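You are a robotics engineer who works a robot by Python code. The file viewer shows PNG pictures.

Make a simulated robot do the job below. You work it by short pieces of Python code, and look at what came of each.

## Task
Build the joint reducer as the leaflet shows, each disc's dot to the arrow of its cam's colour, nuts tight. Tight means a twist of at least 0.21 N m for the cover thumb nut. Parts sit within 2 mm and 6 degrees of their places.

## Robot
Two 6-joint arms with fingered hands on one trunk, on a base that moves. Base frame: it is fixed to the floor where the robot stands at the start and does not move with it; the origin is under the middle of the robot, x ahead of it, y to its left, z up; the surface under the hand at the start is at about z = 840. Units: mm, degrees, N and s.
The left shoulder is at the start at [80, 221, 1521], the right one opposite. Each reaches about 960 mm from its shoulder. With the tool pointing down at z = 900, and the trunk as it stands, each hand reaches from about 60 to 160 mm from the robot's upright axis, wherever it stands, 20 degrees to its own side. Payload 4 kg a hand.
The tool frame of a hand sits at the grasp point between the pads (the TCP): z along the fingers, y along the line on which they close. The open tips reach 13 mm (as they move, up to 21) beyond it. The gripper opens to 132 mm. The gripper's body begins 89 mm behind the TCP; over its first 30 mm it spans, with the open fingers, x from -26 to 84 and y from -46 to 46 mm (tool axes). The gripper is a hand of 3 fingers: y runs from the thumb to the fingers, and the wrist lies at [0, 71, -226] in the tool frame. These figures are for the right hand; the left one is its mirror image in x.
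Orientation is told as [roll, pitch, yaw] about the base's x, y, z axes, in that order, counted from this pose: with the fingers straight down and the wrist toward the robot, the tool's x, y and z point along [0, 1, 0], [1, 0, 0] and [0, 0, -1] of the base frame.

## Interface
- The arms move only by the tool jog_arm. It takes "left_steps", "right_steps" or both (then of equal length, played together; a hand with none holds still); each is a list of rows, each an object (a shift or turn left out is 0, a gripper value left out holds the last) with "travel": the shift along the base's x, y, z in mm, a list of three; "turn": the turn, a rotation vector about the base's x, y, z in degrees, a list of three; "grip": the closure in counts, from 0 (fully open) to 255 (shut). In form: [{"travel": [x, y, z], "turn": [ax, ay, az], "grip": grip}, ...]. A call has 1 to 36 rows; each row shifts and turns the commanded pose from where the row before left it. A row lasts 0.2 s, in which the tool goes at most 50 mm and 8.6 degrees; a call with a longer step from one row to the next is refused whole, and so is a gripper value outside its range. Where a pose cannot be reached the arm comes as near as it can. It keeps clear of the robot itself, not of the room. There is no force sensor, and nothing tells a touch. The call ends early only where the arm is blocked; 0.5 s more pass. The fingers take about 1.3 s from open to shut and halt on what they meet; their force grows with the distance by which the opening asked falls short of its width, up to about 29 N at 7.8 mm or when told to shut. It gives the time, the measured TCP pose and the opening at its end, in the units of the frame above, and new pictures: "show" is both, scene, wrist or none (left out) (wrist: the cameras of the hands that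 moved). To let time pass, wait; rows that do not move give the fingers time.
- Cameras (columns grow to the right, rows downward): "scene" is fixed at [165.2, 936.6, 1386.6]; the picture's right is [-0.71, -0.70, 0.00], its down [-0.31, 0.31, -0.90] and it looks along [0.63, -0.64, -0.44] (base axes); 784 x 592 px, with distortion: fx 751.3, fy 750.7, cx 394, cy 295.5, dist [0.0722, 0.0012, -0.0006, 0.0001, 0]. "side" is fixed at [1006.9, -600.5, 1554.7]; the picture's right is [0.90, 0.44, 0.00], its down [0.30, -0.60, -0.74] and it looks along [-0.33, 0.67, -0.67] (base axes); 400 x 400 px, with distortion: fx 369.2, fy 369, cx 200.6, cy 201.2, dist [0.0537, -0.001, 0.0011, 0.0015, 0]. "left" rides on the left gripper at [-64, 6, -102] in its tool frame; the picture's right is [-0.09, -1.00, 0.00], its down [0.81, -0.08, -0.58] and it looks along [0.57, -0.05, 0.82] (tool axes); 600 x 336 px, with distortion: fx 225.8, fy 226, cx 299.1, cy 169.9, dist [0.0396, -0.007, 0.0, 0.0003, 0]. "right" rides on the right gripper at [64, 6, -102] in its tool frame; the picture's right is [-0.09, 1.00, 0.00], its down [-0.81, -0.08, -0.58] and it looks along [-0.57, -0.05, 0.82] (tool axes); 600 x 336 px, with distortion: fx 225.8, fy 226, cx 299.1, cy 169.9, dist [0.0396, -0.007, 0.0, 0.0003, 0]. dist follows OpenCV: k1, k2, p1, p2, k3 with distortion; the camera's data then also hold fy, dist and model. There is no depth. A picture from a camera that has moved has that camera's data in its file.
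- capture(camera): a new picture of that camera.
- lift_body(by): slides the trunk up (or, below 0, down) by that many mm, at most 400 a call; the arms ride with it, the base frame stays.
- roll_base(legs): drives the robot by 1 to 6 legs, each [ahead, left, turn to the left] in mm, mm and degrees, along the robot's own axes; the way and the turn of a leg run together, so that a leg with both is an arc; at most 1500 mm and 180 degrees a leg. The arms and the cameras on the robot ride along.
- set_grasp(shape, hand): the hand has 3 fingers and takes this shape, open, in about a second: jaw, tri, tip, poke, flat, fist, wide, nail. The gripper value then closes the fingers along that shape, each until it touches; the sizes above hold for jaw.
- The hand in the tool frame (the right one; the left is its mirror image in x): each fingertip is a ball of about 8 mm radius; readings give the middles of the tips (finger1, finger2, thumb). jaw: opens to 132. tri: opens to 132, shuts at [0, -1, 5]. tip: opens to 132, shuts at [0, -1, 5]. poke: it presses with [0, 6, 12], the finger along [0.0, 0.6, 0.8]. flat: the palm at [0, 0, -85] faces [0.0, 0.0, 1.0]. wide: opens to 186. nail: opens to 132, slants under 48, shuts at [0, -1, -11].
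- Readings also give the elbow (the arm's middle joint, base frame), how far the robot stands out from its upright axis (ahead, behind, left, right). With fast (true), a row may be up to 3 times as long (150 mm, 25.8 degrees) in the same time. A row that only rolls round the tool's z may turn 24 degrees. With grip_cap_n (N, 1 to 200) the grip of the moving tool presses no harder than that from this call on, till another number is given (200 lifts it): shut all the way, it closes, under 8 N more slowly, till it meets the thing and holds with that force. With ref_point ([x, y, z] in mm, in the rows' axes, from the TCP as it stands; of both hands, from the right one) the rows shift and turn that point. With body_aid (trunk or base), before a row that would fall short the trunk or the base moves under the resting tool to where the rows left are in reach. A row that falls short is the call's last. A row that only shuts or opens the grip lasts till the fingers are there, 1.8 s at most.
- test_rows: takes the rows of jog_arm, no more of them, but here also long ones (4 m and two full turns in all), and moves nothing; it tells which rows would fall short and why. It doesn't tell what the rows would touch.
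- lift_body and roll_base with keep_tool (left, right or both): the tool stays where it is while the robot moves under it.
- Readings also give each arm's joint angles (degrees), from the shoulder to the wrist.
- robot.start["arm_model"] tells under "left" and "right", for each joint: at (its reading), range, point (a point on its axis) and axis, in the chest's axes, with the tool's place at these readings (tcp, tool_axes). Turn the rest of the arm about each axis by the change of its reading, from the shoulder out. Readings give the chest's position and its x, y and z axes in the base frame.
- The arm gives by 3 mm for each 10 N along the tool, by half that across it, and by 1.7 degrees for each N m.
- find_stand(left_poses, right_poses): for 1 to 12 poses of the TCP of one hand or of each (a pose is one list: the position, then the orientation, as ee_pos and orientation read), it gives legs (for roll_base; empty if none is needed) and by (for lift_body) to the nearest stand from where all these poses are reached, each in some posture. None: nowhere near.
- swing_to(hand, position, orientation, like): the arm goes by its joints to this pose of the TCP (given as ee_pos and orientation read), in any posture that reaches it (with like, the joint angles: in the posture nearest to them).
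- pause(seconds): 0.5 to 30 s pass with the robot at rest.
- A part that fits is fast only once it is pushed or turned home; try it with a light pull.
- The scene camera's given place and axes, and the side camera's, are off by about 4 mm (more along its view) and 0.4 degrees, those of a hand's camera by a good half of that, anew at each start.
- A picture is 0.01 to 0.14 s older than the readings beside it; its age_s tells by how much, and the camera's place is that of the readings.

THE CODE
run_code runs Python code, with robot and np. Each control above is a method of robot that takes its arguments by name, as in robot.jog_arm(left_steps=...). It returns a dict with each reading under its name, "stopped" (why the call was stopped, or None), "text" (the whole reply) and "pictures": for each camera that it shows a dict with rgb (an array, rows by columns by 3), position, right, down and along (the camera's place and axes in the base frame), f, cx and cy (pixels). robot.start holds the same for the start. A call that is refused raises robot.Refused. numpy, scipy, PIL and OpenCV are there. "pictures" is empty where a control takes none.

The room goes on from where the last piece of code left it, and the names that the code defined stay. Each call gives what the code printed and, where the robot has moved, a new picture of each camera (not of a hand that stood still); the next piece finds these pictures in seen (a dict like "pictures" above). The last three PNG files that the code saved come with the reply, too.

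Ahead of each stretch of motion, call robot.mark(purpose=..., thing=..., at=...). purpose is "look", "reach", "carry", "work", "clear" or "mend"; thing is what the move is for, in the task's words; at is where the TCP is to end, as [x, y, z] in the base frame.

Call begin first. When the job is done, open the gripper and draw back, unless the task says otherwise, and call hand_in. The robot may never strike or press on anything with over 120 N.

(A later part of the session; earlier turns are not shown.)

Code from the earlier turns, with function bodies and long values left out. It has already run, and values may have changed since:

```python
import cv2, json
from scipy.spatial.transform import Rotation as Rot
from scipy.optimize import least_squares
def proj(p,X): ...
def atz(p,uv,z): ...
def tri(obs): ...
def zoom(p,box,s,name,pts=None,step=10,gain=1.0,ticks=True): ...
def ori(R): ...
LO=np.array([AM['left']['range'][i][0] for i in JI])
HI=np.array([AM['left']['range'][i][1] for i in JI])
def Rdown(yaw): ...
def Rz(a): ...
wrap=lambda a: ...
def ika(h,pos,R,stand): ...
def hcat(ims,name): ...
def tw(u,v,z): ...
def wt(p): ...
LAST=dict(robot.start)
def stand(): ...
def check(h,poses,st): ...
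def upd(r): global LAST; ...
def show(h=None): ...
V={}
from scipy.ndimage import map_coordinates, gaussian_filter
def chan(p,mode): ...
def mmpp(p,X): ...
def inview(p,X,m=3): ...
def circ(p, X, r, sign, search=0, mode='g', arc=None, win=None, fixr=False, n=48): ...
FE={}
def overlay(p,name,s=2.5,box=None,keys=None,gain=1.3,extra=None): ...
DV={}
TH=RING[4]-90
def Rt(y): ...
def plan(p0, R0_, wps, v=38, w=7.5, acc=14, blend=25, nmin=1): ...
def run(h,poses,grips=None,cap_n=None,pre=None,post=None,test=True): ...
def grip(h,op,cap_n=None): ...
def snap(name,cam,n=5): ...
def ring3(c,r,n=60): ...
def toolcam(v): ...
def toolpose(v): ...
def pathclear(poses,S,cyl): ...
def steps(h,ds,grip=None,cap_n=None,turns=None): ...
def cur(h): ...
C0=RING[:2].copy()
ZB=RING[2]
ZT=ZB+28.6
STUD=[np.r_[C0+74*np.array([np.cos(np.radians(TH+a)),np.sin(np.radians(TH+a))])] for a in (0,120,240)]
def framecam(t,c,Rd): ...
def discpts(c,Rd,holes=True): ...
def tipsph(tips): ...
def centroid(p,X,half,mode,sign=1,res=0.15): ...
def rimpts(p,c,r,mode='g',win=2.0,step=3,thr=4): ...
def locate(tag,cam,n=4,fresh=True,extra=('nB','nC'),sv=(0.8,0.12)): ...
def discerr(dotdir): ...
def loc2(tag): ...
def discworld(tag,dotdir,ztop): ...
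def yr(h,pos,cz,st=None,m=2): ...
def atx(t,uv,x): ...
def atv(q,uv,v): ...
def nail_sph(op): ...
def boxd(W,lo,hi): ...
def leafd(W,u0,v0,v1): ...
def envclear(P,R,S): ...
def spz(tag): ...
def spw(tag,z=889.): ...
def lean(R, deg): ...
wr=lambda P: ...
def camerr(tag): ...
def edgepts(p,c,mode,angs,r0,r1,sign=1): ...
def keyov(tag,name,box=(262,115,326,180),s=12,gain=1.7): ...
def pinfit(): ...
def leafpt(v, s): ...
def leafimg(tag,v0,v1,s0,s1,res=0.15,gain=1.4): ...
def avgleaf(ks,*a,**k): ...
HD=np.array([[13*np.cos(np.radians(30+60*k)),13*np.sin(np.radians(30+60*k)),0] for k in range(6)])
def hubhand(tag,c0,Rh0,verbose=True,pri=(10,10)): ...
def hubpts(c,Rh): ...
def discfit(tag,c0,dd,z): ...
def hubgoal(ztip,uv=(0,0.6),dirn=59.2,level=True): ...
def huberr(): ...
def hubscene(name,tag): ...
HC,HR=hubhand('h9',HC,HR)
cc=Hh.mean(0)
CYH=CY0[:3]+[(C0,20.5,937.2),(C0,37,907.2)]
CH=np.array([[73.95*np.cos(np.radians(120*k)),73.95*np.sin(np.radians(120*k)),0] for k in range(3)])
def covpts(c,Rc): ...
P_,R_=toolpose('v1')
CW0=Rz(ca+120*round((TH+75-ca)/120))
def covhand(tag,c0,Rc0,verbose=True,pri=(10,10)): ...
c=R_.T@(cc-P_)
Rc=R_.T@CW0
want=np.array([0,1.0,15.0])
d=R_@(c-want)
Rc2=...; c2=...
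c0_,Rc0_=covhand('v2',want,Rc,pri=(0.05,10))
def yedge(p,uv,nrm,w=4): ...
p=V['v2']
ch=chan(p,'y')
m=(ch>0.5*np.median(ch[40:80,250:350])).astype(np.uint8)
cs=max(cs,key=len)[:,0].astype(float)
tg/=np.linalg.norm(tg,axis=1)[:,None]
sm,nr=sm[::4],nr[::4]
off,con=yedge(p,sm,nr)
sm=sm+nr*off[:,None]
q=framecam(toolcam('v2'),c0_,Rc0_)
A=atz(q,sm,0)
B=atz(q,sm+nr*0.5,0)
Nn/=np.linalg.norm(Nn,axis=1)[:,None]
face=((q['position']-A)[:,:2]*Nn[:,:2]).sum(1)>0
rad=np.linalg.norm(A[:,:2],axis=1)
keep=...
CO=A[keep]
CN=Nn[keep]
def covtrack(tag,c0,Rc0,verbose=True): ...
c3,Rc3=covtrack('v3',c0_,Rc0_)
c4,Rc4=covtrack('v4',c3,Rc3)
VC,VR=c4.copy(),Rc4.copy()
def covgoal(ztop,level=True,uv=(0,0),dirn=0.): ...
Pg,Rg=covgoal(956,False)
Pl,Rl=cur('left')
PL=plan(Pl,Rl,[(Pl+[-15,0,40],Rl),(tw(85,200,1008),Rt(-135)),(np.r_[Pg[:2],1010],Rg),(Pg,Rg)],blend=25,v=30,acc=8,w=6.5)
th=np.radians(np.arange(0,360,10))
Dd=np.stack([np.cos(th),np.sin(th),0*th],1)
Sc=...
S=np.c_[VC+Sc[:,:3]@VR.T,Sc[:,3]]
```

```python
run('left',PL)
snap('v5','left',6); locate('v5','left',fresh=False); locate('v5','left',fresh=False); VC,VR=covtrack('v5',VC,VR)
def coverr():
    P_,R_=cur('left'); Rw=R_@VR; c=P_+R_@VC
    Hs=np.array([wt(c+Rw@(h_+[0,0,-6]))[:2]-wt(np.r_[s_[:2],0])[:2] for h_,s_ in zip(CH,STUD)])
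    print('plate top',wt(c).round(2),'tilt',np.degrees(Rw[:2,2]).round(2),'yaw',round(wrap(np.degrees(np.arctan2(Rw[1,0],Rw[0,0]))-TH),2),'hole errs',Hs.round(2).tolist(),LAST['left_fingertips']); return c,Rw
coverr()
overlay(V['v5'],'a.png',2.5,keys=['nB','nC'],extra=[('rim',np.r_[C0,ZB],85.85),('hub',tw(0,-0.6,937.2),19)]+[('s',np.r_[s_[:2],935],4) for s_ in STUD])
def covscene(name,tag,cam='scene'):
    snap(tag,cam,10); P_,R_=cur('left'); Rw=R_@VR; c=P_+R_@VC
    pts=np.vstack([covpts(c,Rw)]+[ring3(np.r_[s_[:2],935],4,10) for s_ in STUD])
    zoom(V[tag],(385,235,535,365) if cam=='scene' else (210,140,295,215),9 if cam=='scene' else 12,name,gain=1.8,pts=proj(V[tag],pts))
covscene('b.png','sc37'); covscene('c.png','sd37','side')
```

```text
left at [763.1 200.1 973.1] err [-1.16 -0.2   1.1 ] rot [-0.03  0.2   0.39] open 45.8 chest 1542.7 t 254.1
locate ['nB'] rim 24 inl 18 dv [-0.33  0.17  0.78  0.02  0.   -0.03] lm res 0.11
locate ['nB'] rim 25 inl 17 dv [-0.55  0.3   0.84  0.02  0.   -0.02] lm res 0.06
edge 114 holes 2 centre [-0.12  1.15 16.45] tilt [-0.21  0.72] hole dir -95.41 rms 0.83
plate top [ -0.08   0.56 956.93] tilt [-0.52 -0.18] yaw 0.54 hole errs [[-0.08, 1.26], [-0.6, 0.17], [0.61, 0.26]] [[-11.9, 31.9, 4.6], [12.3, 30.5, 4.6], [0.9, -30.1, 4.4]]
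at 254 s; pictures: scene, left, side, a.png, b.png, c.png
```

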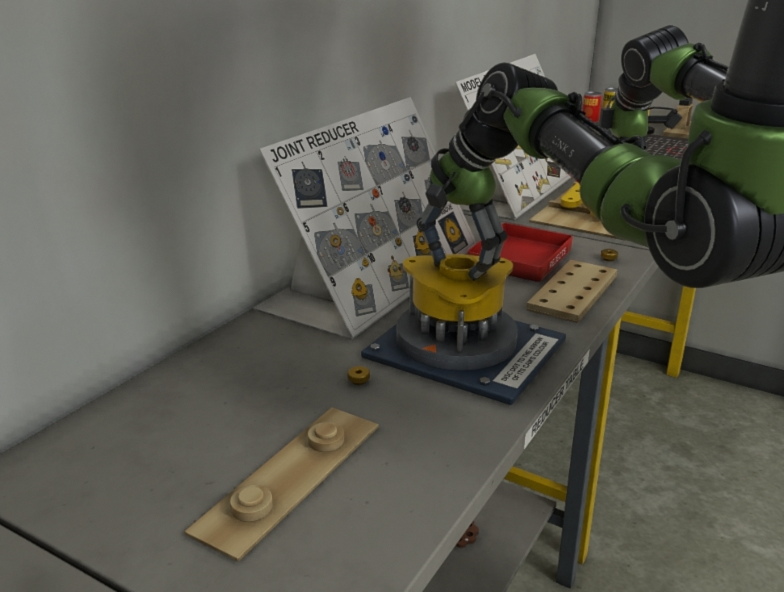

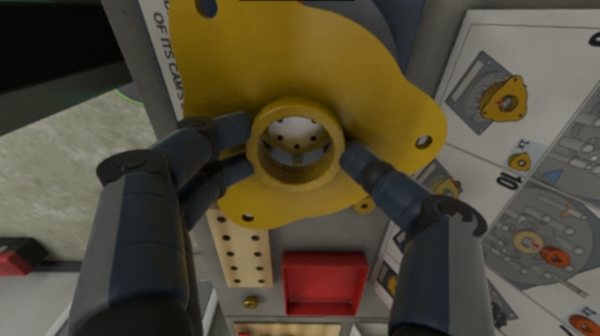

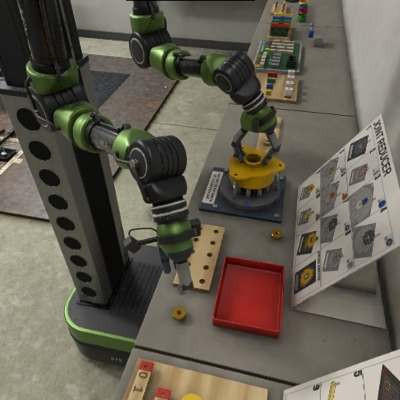

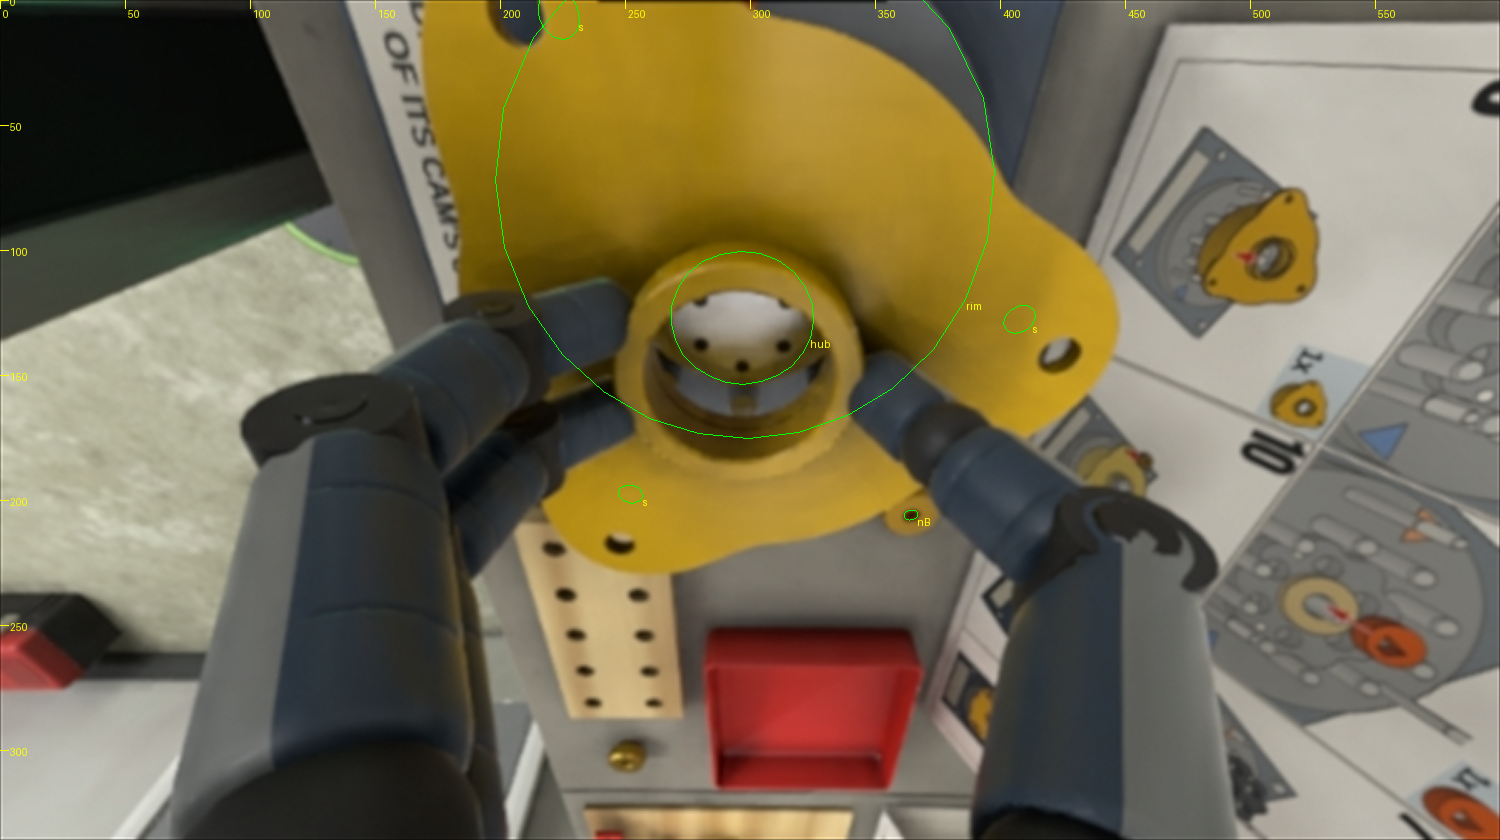

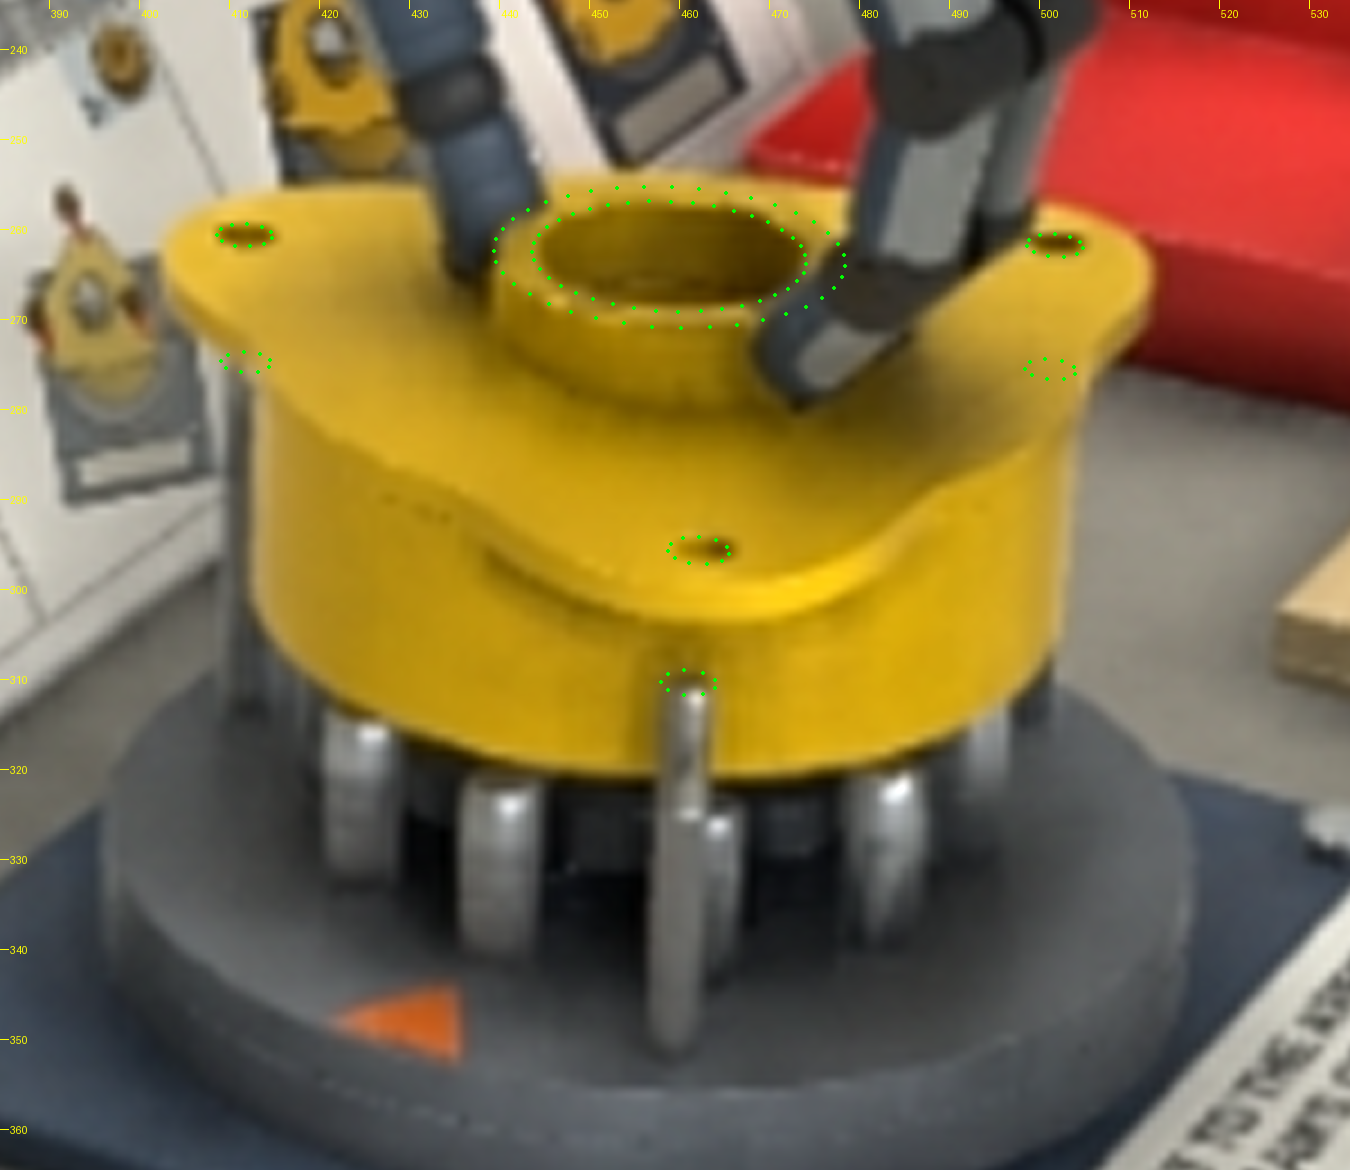

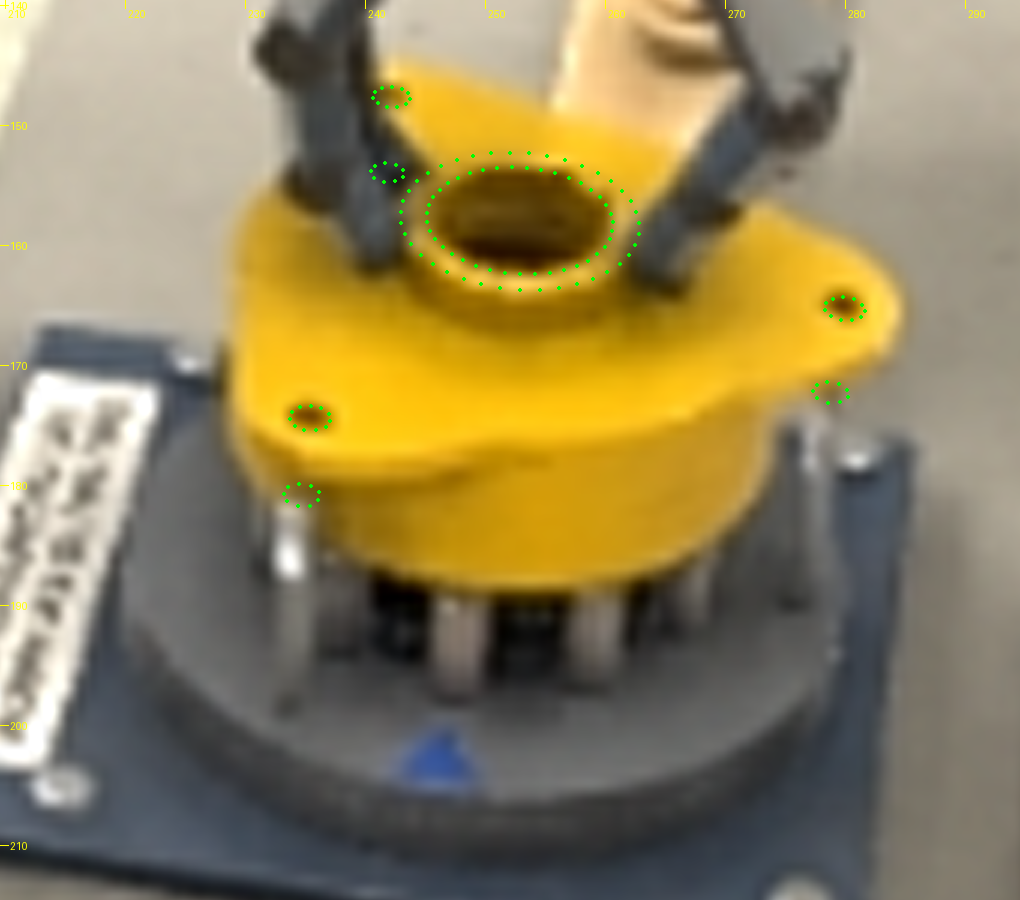

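```python
tags=[k for k in V if V[k]['cam'] in('left','right') and k in DV and k[0] in 'deoshc']
ims=[]
for i,s_ in enumerate(STUD):
    obs=[]
    for k in tags:
        p=V[k]; X=np.r_[s_[:2],934.5]
        if not inview(p,X,8) or mmpp(p,X)>0.8: continue
        Y,r,rms,inl,con=circ(p,X,3.5,1,search=1.5,win=1.2)
        if inl>.7 and con>20 and 2.8<r<4.2: obs.append((k,p,proj(p,Y)[0],r,wt(Y)[:2].round(2)))
    print(i,wt(np.r_[s_[:2],0]).round(2),[(o[0],round(o[3],2),o[4].tolist()) for o in obs])
    if len(obs)>1: X,e=tri([(o[1],o[2]) for o in obs]); print('  tri',wt(X).round(2),np.abs(e).max())
a=zoom(V['e8'],(370,15,450,80),9,None,gain=1.1,pts=proj(V['e8'],ring3(np.r_[STUD[1][:2],934.5],3.6,20))); b=zoom(V['h4'],(365,115,415,180),9,None,gain=1.3,pts=proj(V['h4'],ring3(np.r_[STUD[0][:2],934.5],3.6,20))); c=zoom(V['h9'],(195,180,240,245),9,None,gain=1.3,pts=proj(V['h9'],ring3(np.r_[STUD[2][:2],934.5],3.6,20))); hcat([a,b,c],'a.png')
```

```text
0 [74. -0.  0.] [('e4', 2.88, [75.57, -0.62])]
1 [-37.    64.09   0.  ] [('c6', 2.9, [-37.25, 65.16]), ('c7', 3.0, [-37.25, 65.69]), ('d4', 3.07, [-36.72, 64.13]), ('d6', 4.02, [-36.88, 64.42]), ('e4', 3.05, [-36.46, 64.47]), ('e5', 3.05, [-36.46, 64.42]), ('e6', 3.05, [-36.52, 64.49]), ('e7', 3.03, [-36.47, 64.57]), ('e8', 3.05, [-36.44, 64.46])]
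  tri [-36.76  64.25 935.12] 1.5
2 [-37.   -64.09   0.  ] []
at 254 s; pictures: a.png
```

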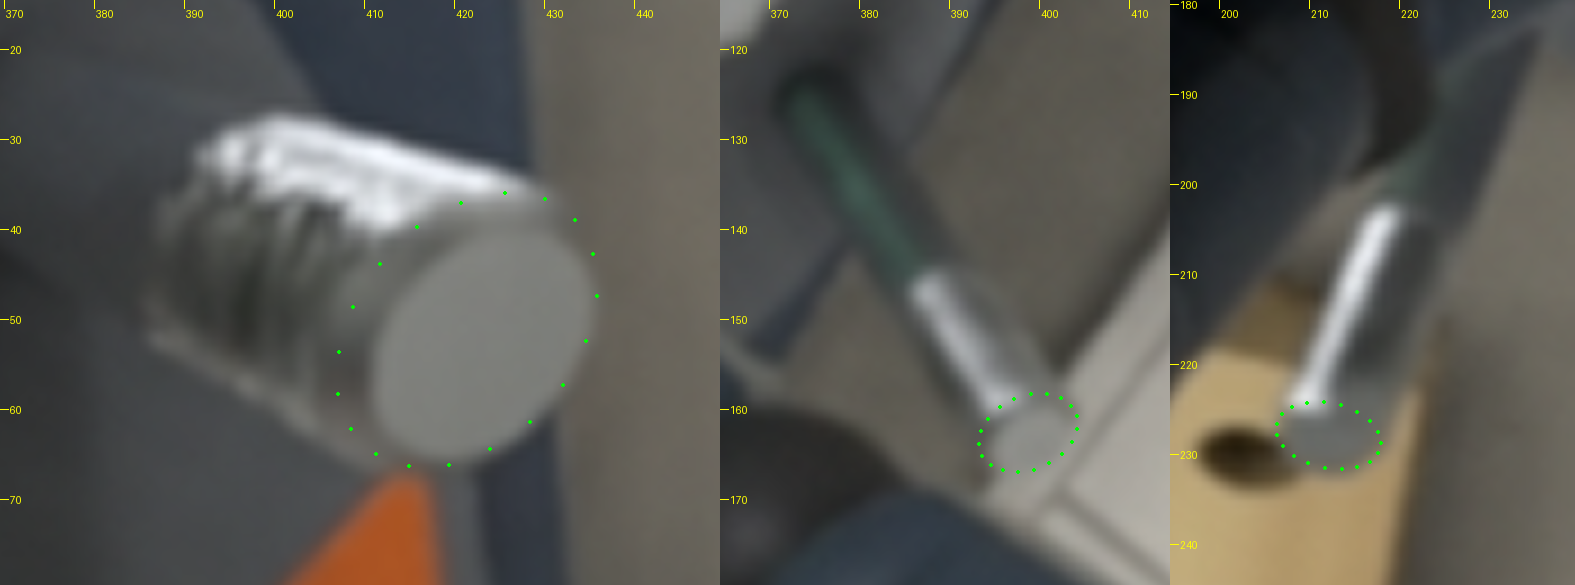

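```python
P9,R9=toolpose('h9'); hub_top=P9+R9@HC; hub_R=Rz(TH+59.58)
for k in range(6): FE[f'k{k}']=[hub_top+hub_R@HD[k],1.9,-1]
EX=tuple(['nB','nC']+[f'k{k}' for k in range(6)])
def loc3(tag,fresh=True):
    if fresh: snap(tag,'left',6)
    for i in range(2): locate(tag,'left',fresh=False,extra=EX)
loc3('v5',False); coverr()
Pg,Rg=covgoal(944,True,(0,-0.1)); P_,R_=cur('left'); rv=Rot.from_matrix(Rg@R_.T).as_rotvec(degrees=True)*0.8; Rn=Rot.from_rotvec(rv,degrees=True).as_matrix()@R_
d=tw(0,-0.1,944)-Rn@VC-P_; d[:2]*=0.75; print(d,rv)
steps('left',[d*[.6,.6,.35],d*[.4,.4,.4],d*[0,0,.25]],turns=[rv*.6,rv*.4,rv*0])
loc3('v6'); VC,VR=covtrack('v6',VC,VR); coverr()
overlay(V['v6'],'a.png',3.5,box=(150,0,500,260),keys=list(EX),extra=[('rim',np.r_[C0,ZB],85.85)]+[('s',np.r_[s_[:2],935.1],3.05) for s_ in STUD]); covscene('b.png','sc38')
```

```text
locate ['nB', 'k1', 'k2', 'k3', 'k4'] rim 25 inl 15 dv [-0.61  0.62  1.03 -0.05  0.03 -0.01] lm res 1.0
locate ['nB', 'k1', 'k2', 'k3', 'k4'] rim 25 inl 15 dv [-0.6   0.66  1.06 -0.06  0.04 -0.  ] lm res 1.01
plate top [ -0.15   0.77 957.24] tilt [-0.48 -0.1 ] yaw 0.56 hole errs [[-0.16, 1.49], [-0.7, 0.36], [0.55, 0.45]] [[-11.9, 31.9, 4.6], [12.3, 30.5, 4.6], [0.9, -30.1, 4.4]]
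[  0.3439752   -0.60150589 -13.2445885 ] [-0.07426037  0.38468181 -0.44813471]
moved [  0.9  -2.7 -12.9] asked [  0.3  -0.6 -13.2] at [764.9 198.1 960.8] open 45.8 
locate ['nB', 'k1', 'k2', 'k3', 'k4', 'k5'] rim 28 inl 19 dv [ 0.74  0.55 -0.3  -0.1   0.    0.02] lm res 0.24
locate ['nB', 'k1', 'k2', 'k3', 'k4', 'k5'] rim 30 inl 17 dv [ 0.71  0.36 -0.41 -0.03 -0.02  0.01] lm res 0.19
edge 114 holes 2 centre [-0.16  1.16 16.48] tilt [-0.2   0.76] hole dir -95.46 rms 1.09
plate top [ -0.21  -0.45 944.16] tilt [-0.11  0.28] yaw 0.03 hole errs [[-0.25, -0.45], [-0.21, -0.55], [-0.15, -0.46]] [[-11.9, 31.9, 4.6], [12.3, 30.5, 4.6], [0.9, -30.1, 4.4]]
at 255 s; pictures: scene, left, side, a.png, b.png
```

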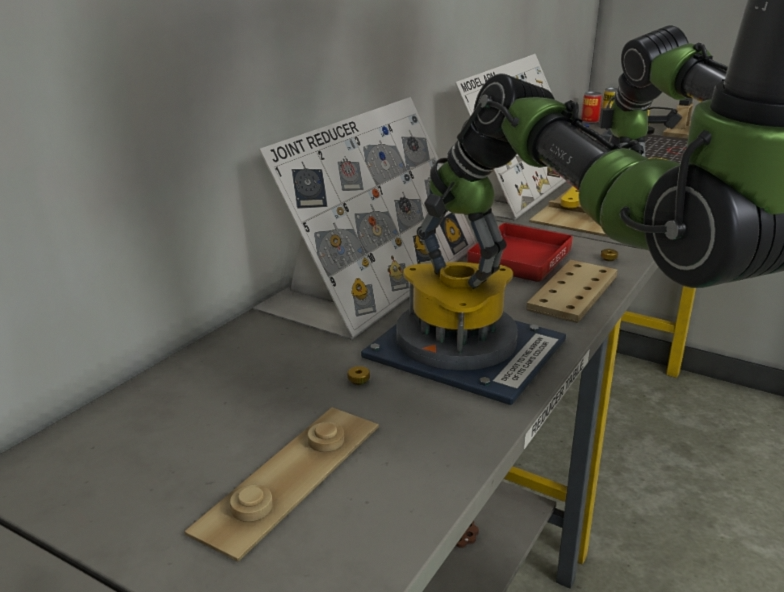

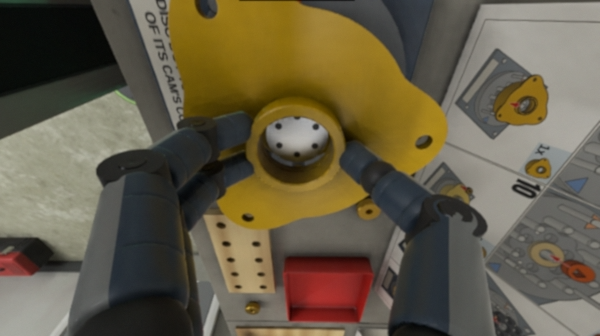

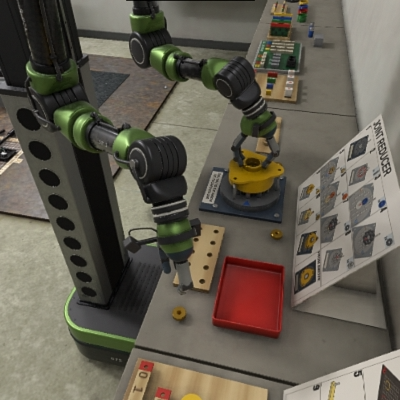

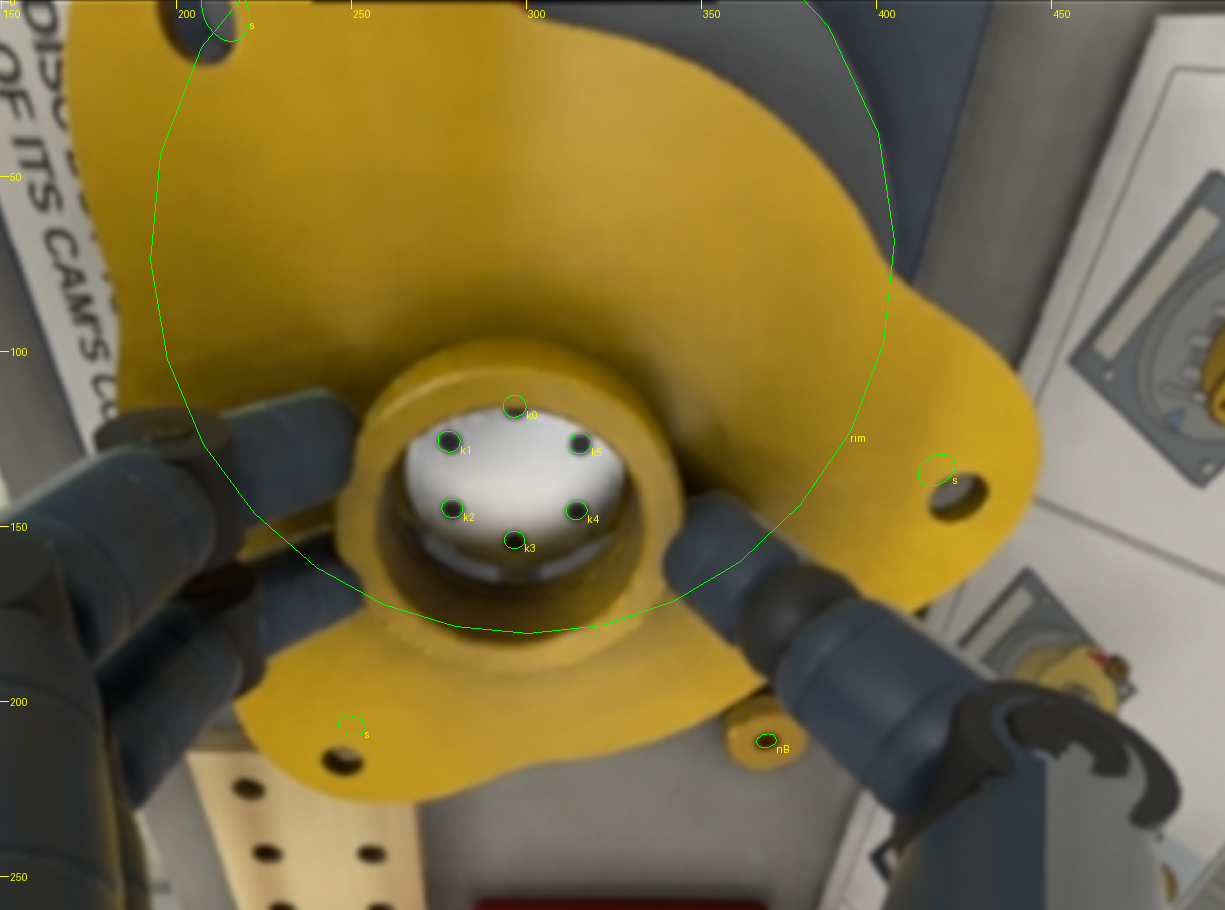

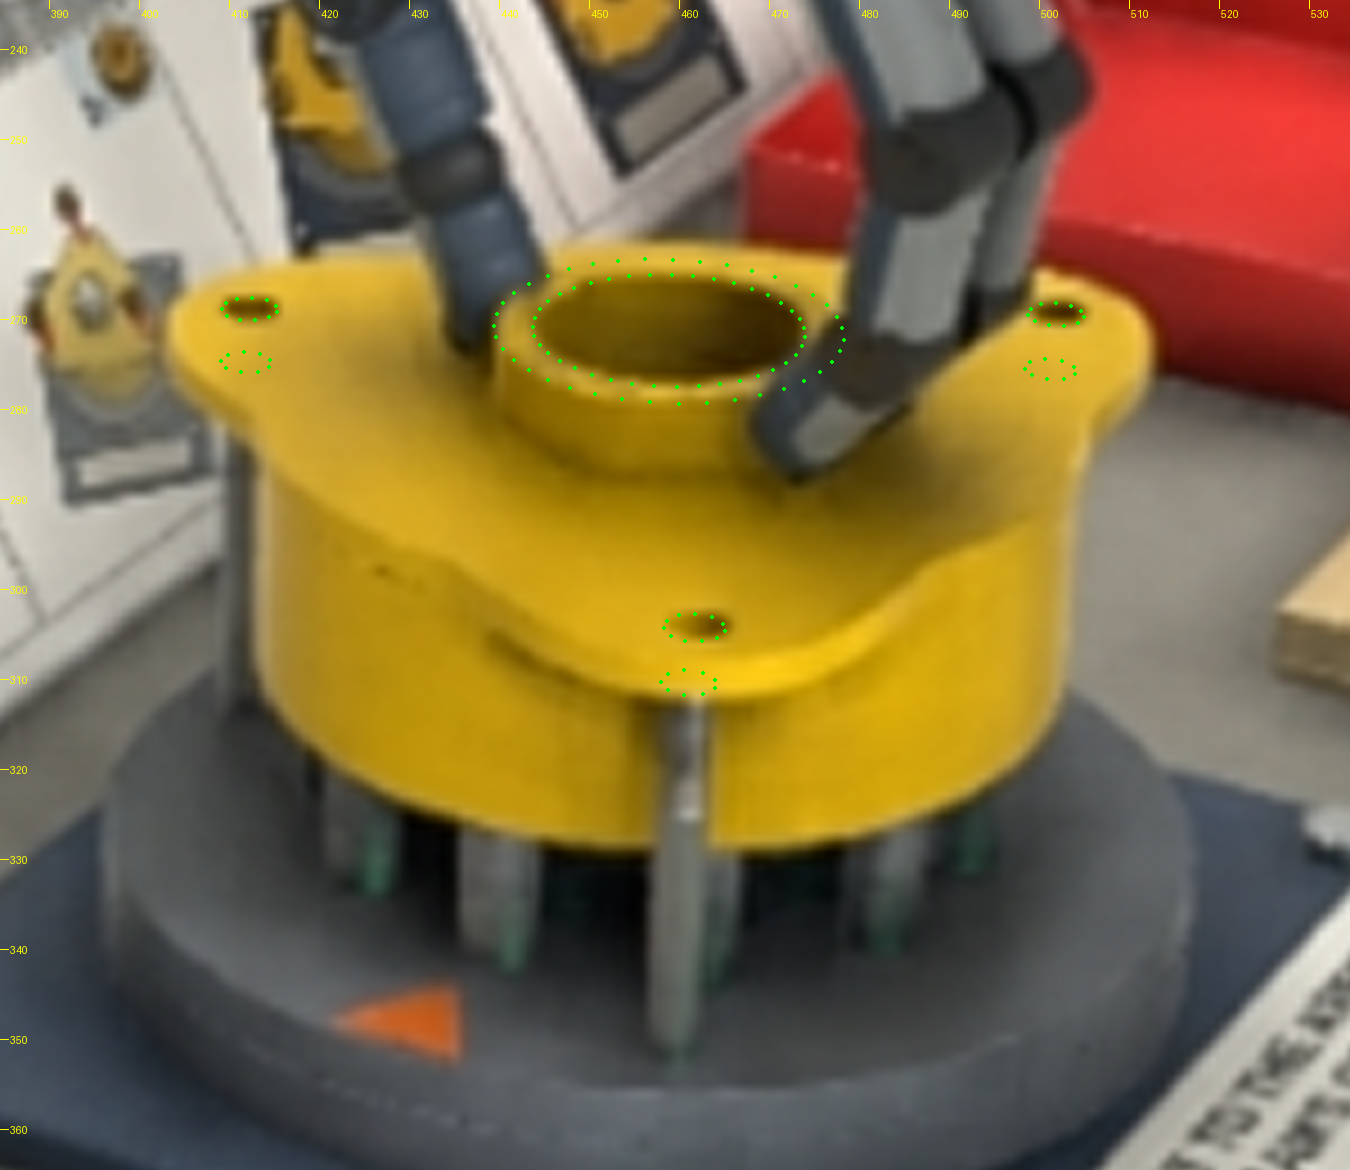

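```python
steps('left',[[0.05,0.15,-2.5],[0,0,-2.5],[0,0,-3]])
loc3('v7'); VC,VR=covtrack('v7',VC,VR); coverr()
overlay(V['v7'],'a.png',3.5,box=(150,0,500,260),keys=list(EX),extra=[('s',np.r_[s_[:2],935.1],3.05) for s_ in STUD])
```

```text
moved [ 0.   0.2 -9.1] asked [ 0.   0.2 -8. ] at [764.4 199.9 951.5] open 45.8 
locate ['nB', 'k0', 'k1', 'k2', 'k3', 'k4', 'k5'] rim 24 inl 17 dv [-0.19 -0.14 -1.07 -0.06  0.06  0.02] lm res 0.29
locate ['nB', 'k0', 'k1', 'k2', 'k3', 'k4', 'k5'] rim 25 inl 17 dv [-0.1   0.49 -0.8  -0.26  0.13  0.02] lm res 0.77
edge 114 holes 2 centre [-0.28  1.18 16.5 ] tilt [-0.03  0.82] hole dir -95.39 rms 1.39
plate top [ -0.25   0.39 936.45] tilt [-0.02  0.31] yaw -0.07 hole errs [[-0.3, 0.27], [-0.15, 0.36], [-0.3, 0.45]] [[-11.9, 31.9, 4.6], [12.3, 30.5, 4.6], [0.9, -30.1, 4.4]]
at 256 s; pictures: scene, left, side, a.png
```

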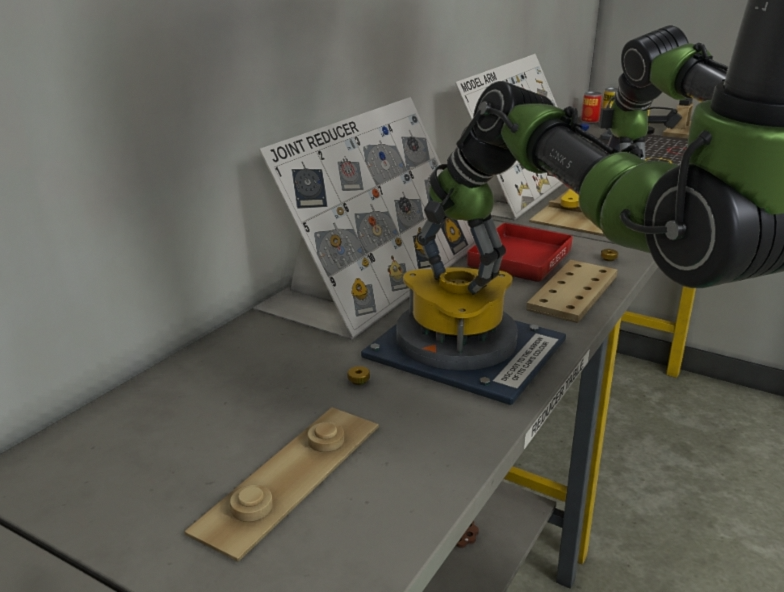

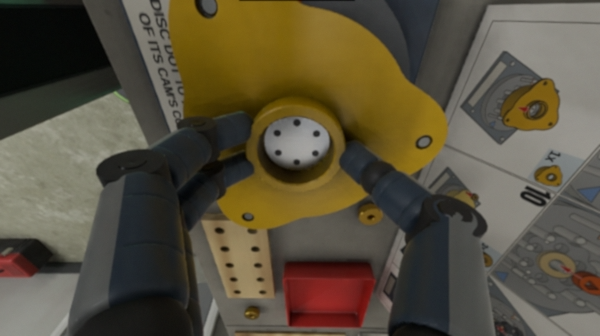

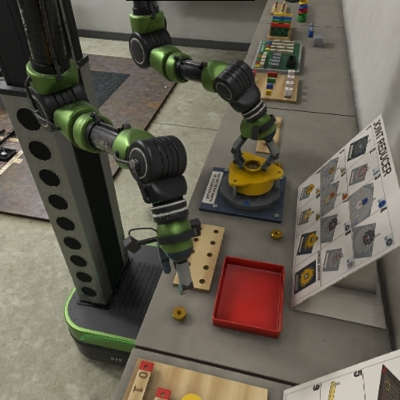

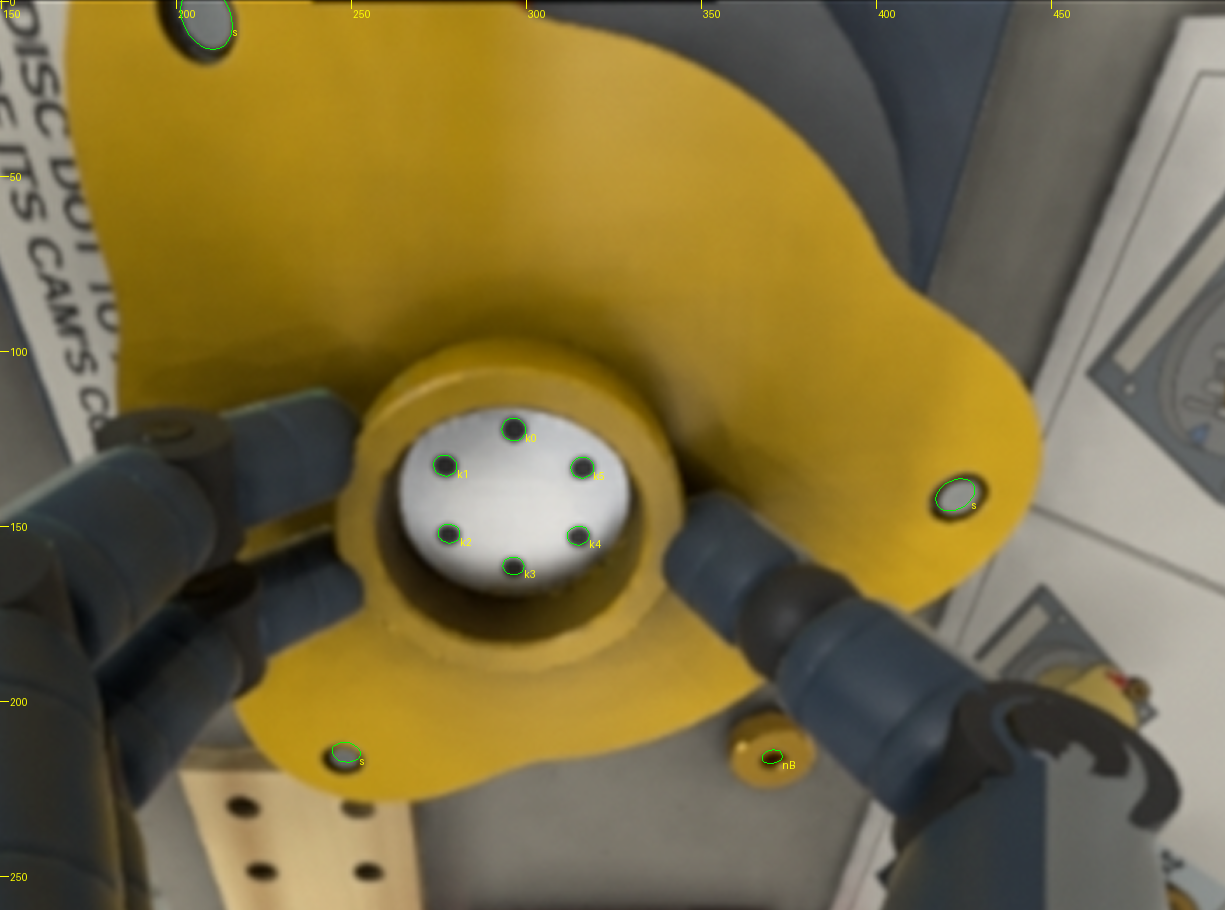

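```python
steps('left',[[0,0,-4],[0,0,-6],[0,0,-6],[0,0,-3.5],[0,0,-2.0]])
loc3('v8'); VC,VR=covtrack('v8',VC,VR); coverr(); covscene('b.png','sc39')
```

```text
moved [  0.7  -2.3 -20.3] asked [  0.    0.  -21.5] at [764.9 198.1 932.6] open 45.8 
locate ['nB', 'k0', 'k1', 'k2', 'k3', 'k4', 'k5'] rim 24 inl 16 dv [-1.01  0.87  0.26  0.01 -0.02 -0.03] lm res 0.2
locate ['nB', 'k0', 'k1', 'k2', 'k3', 'k4', 'k5'] rim 26 inl 20 dv [-0.89  1.02  0.52  0.01  0.09 -0.02] lm res 0.28
edge 105 holes 2 centre [-0.43  1.09 16.  ] tilt [0.02 0.58] hole dir -95.21 rms 0.89
plate top [ -0.21  -0.29 916.71] tilt [ 0.04 -0.08] yaw -0.31 hole errs [[-0.26, -0.68], [0.16, -0.12], [-0.53, -0.03]] [[-11.9, 31.9, 4.6], [12.3, 30.5, 4.6], [0.9, -30.1, 4.4]]
at 258 s; pictures: scene, left, side, b.png
```

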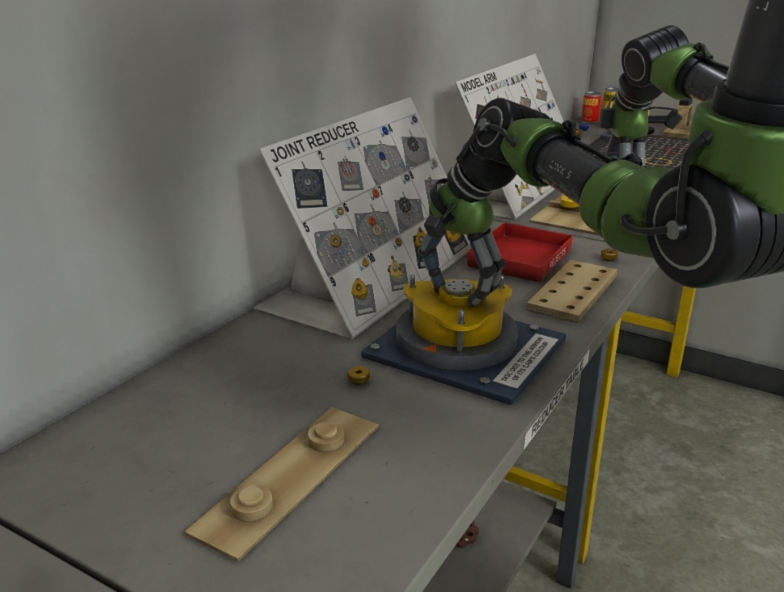

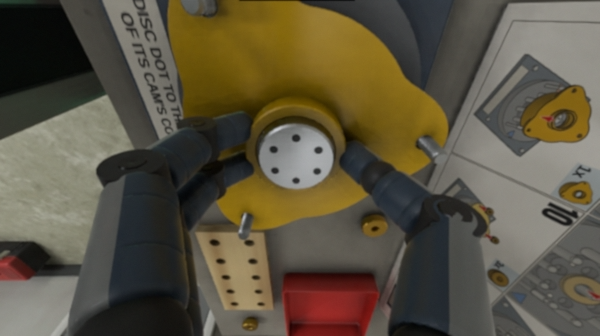

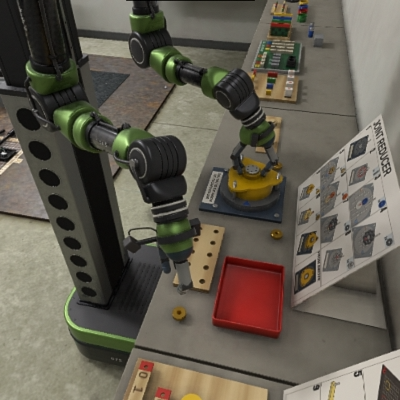

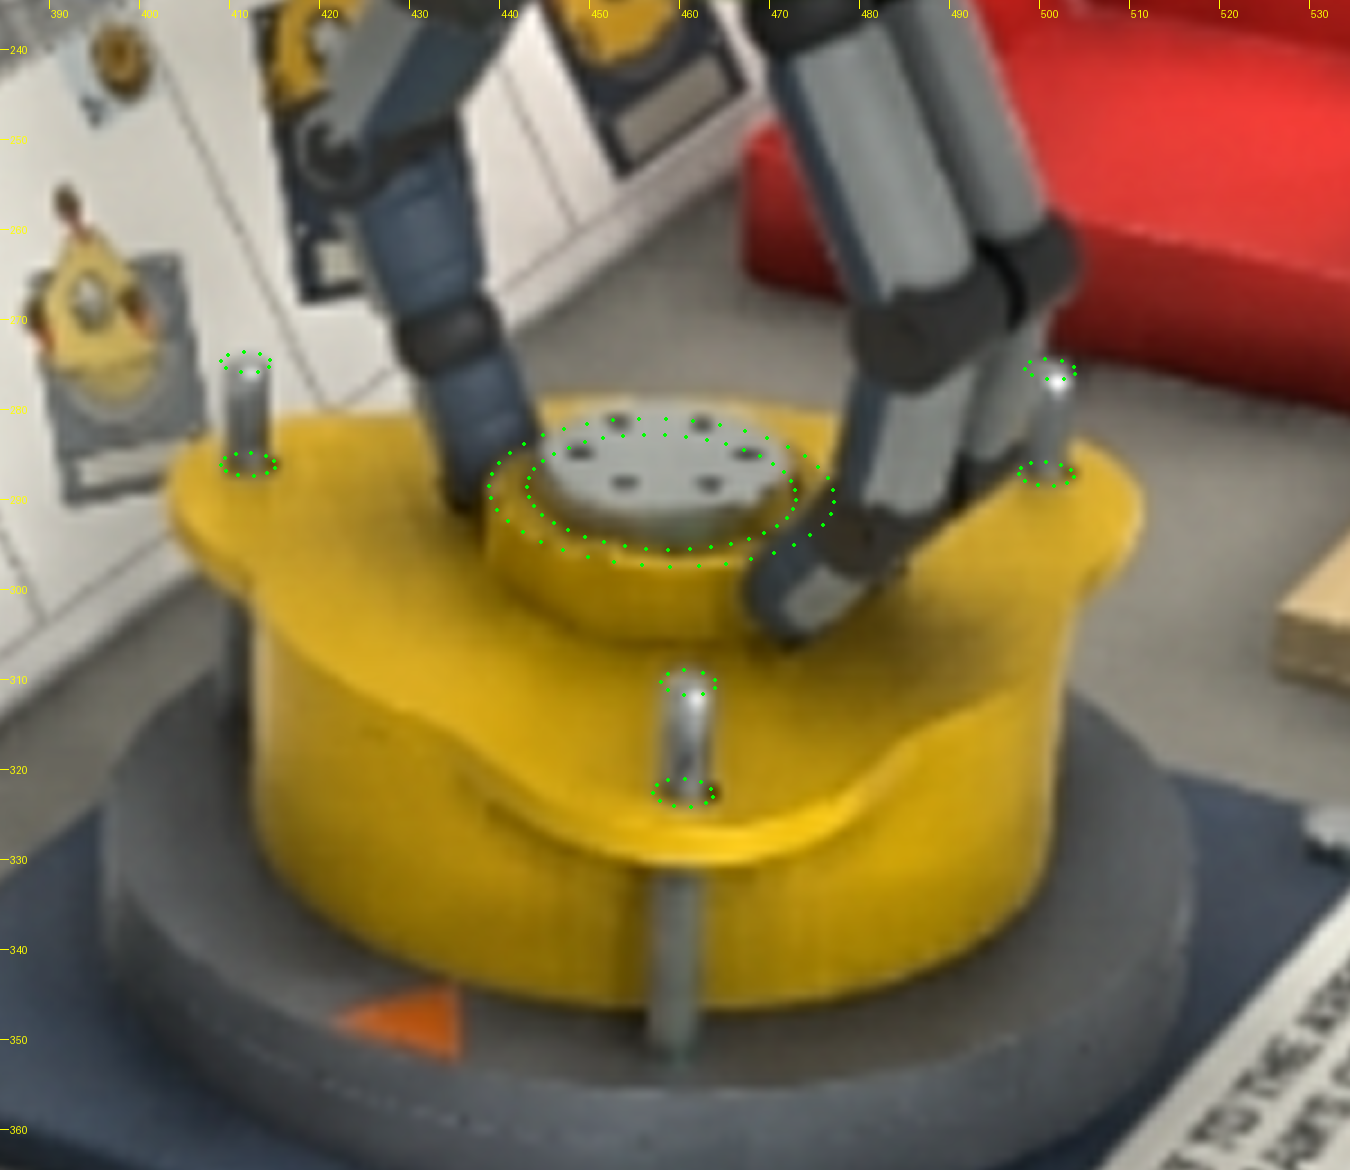

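```python
robot.mark(purpose='clear',thing='cover',at=[764.5,199.,933.])
grip('left',58)
def strokes(h,pos,st,zs=(931,950),m=3):
    ys=np.arange(-180,540,3.); Q=[]
    for y in ys:
        good=True
        for z in zs:
            q,e=ika(h,np.r_[pos[:2],z],Rt(y),st)
            good&= q is not None and e>6 and np.all(q>LO+m) and np.all(q<HI-m)
        Q.append(q if good else None)
    segs=[];a=None
    for i,y in enumerate(ys):
        br=Q[i] is None or (a is not None and np.abs(Q[i]-Q[i-1]).max()>25)
        if br and a is not None: segs.append((ys[a],ys[i-1])); a=None
        if Q[i] is not None and a is None: a=i
    segs=[(int(a),int(b)) for a,b in segs if -170<a<=190]; return segs
st0=stand(); print(st0,LAST['trunk travel left (down, up)'])
for b in (0,40,70,100,130):
  for s in (0,):
    st=st0.copy(); st[:2]+=(Rz(TH)@np.array([-b,s,0]))[:2]; st[3]=1583
    print('back',b,'left',s)
    for i in range(3): print('   stud',i,'R',strokes('right',STUD[i],st),'L',strokes('left',STUD[i],st))
```

```text
left opening 55.1 [[-12.1, 37.0, 5.1], [11.0, 35.6, 5.0], [0.5, -35.2, 4.4]] [764.5, 198.4, 931.8] None
[ 336.    94.4   13.6 1541.5] [-795.0, 45.0]
back 0 left 0
   stud 0 R [(-144, -15), (72, 198)] L [(18, 144), (162, 288)]
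   stud 1 R [(-129, -18), (99, 213)] L [(42, 147), (162, 270)]
   stud 2 R [(-144, -39), (93, 198)] L [(18, 129), (147, 261)]
back 40 left 0
   stud 0 R [(-147, -24), (75, 198)] L [(21, 147), (165, 288)]
   stud 1 R [(-132, -15), (90, 210)] L [(39, 150), (165, 273)]
   stud 2 R [(-147, -39), (87, 195)] L [(15, 135), (150, 270)]
back 70 left 0
   stud 0 R [(-147, -51), (99, 195)] L [(51, 147), (165, 261)]
   stud 1 R [(-135, -9), (81, 207)] L [(39, 150), (168, 279)]
   stud 2 R [(-150, -36), (81, 195)] L [(9, 135), (153, 279)]
back 100 left 0
   stud 0 R [(-150, -75), (120, 195)] L [(75, 150), (165, 240)]
   stud 1 R [(-138, 3), (66, 207)] L [(36, 150), (168, 285)]
   stud 2 R [(-150, -33), (75, 192)] L [(-9, 138), (156, 300)]
back 130 left 0
   stud 0 R [(-150, -99), (144, 195)] L [(99, 150), (168, 219)]
   stud 1 R [(-138, -30), (96, 204)] L [(30, 153), (171, 294)]
   stud 2 R [(-153, -27), (66, 192)] L [(27, 141), (156, 267)]
at 259 s; pictures: scene, left, side
```

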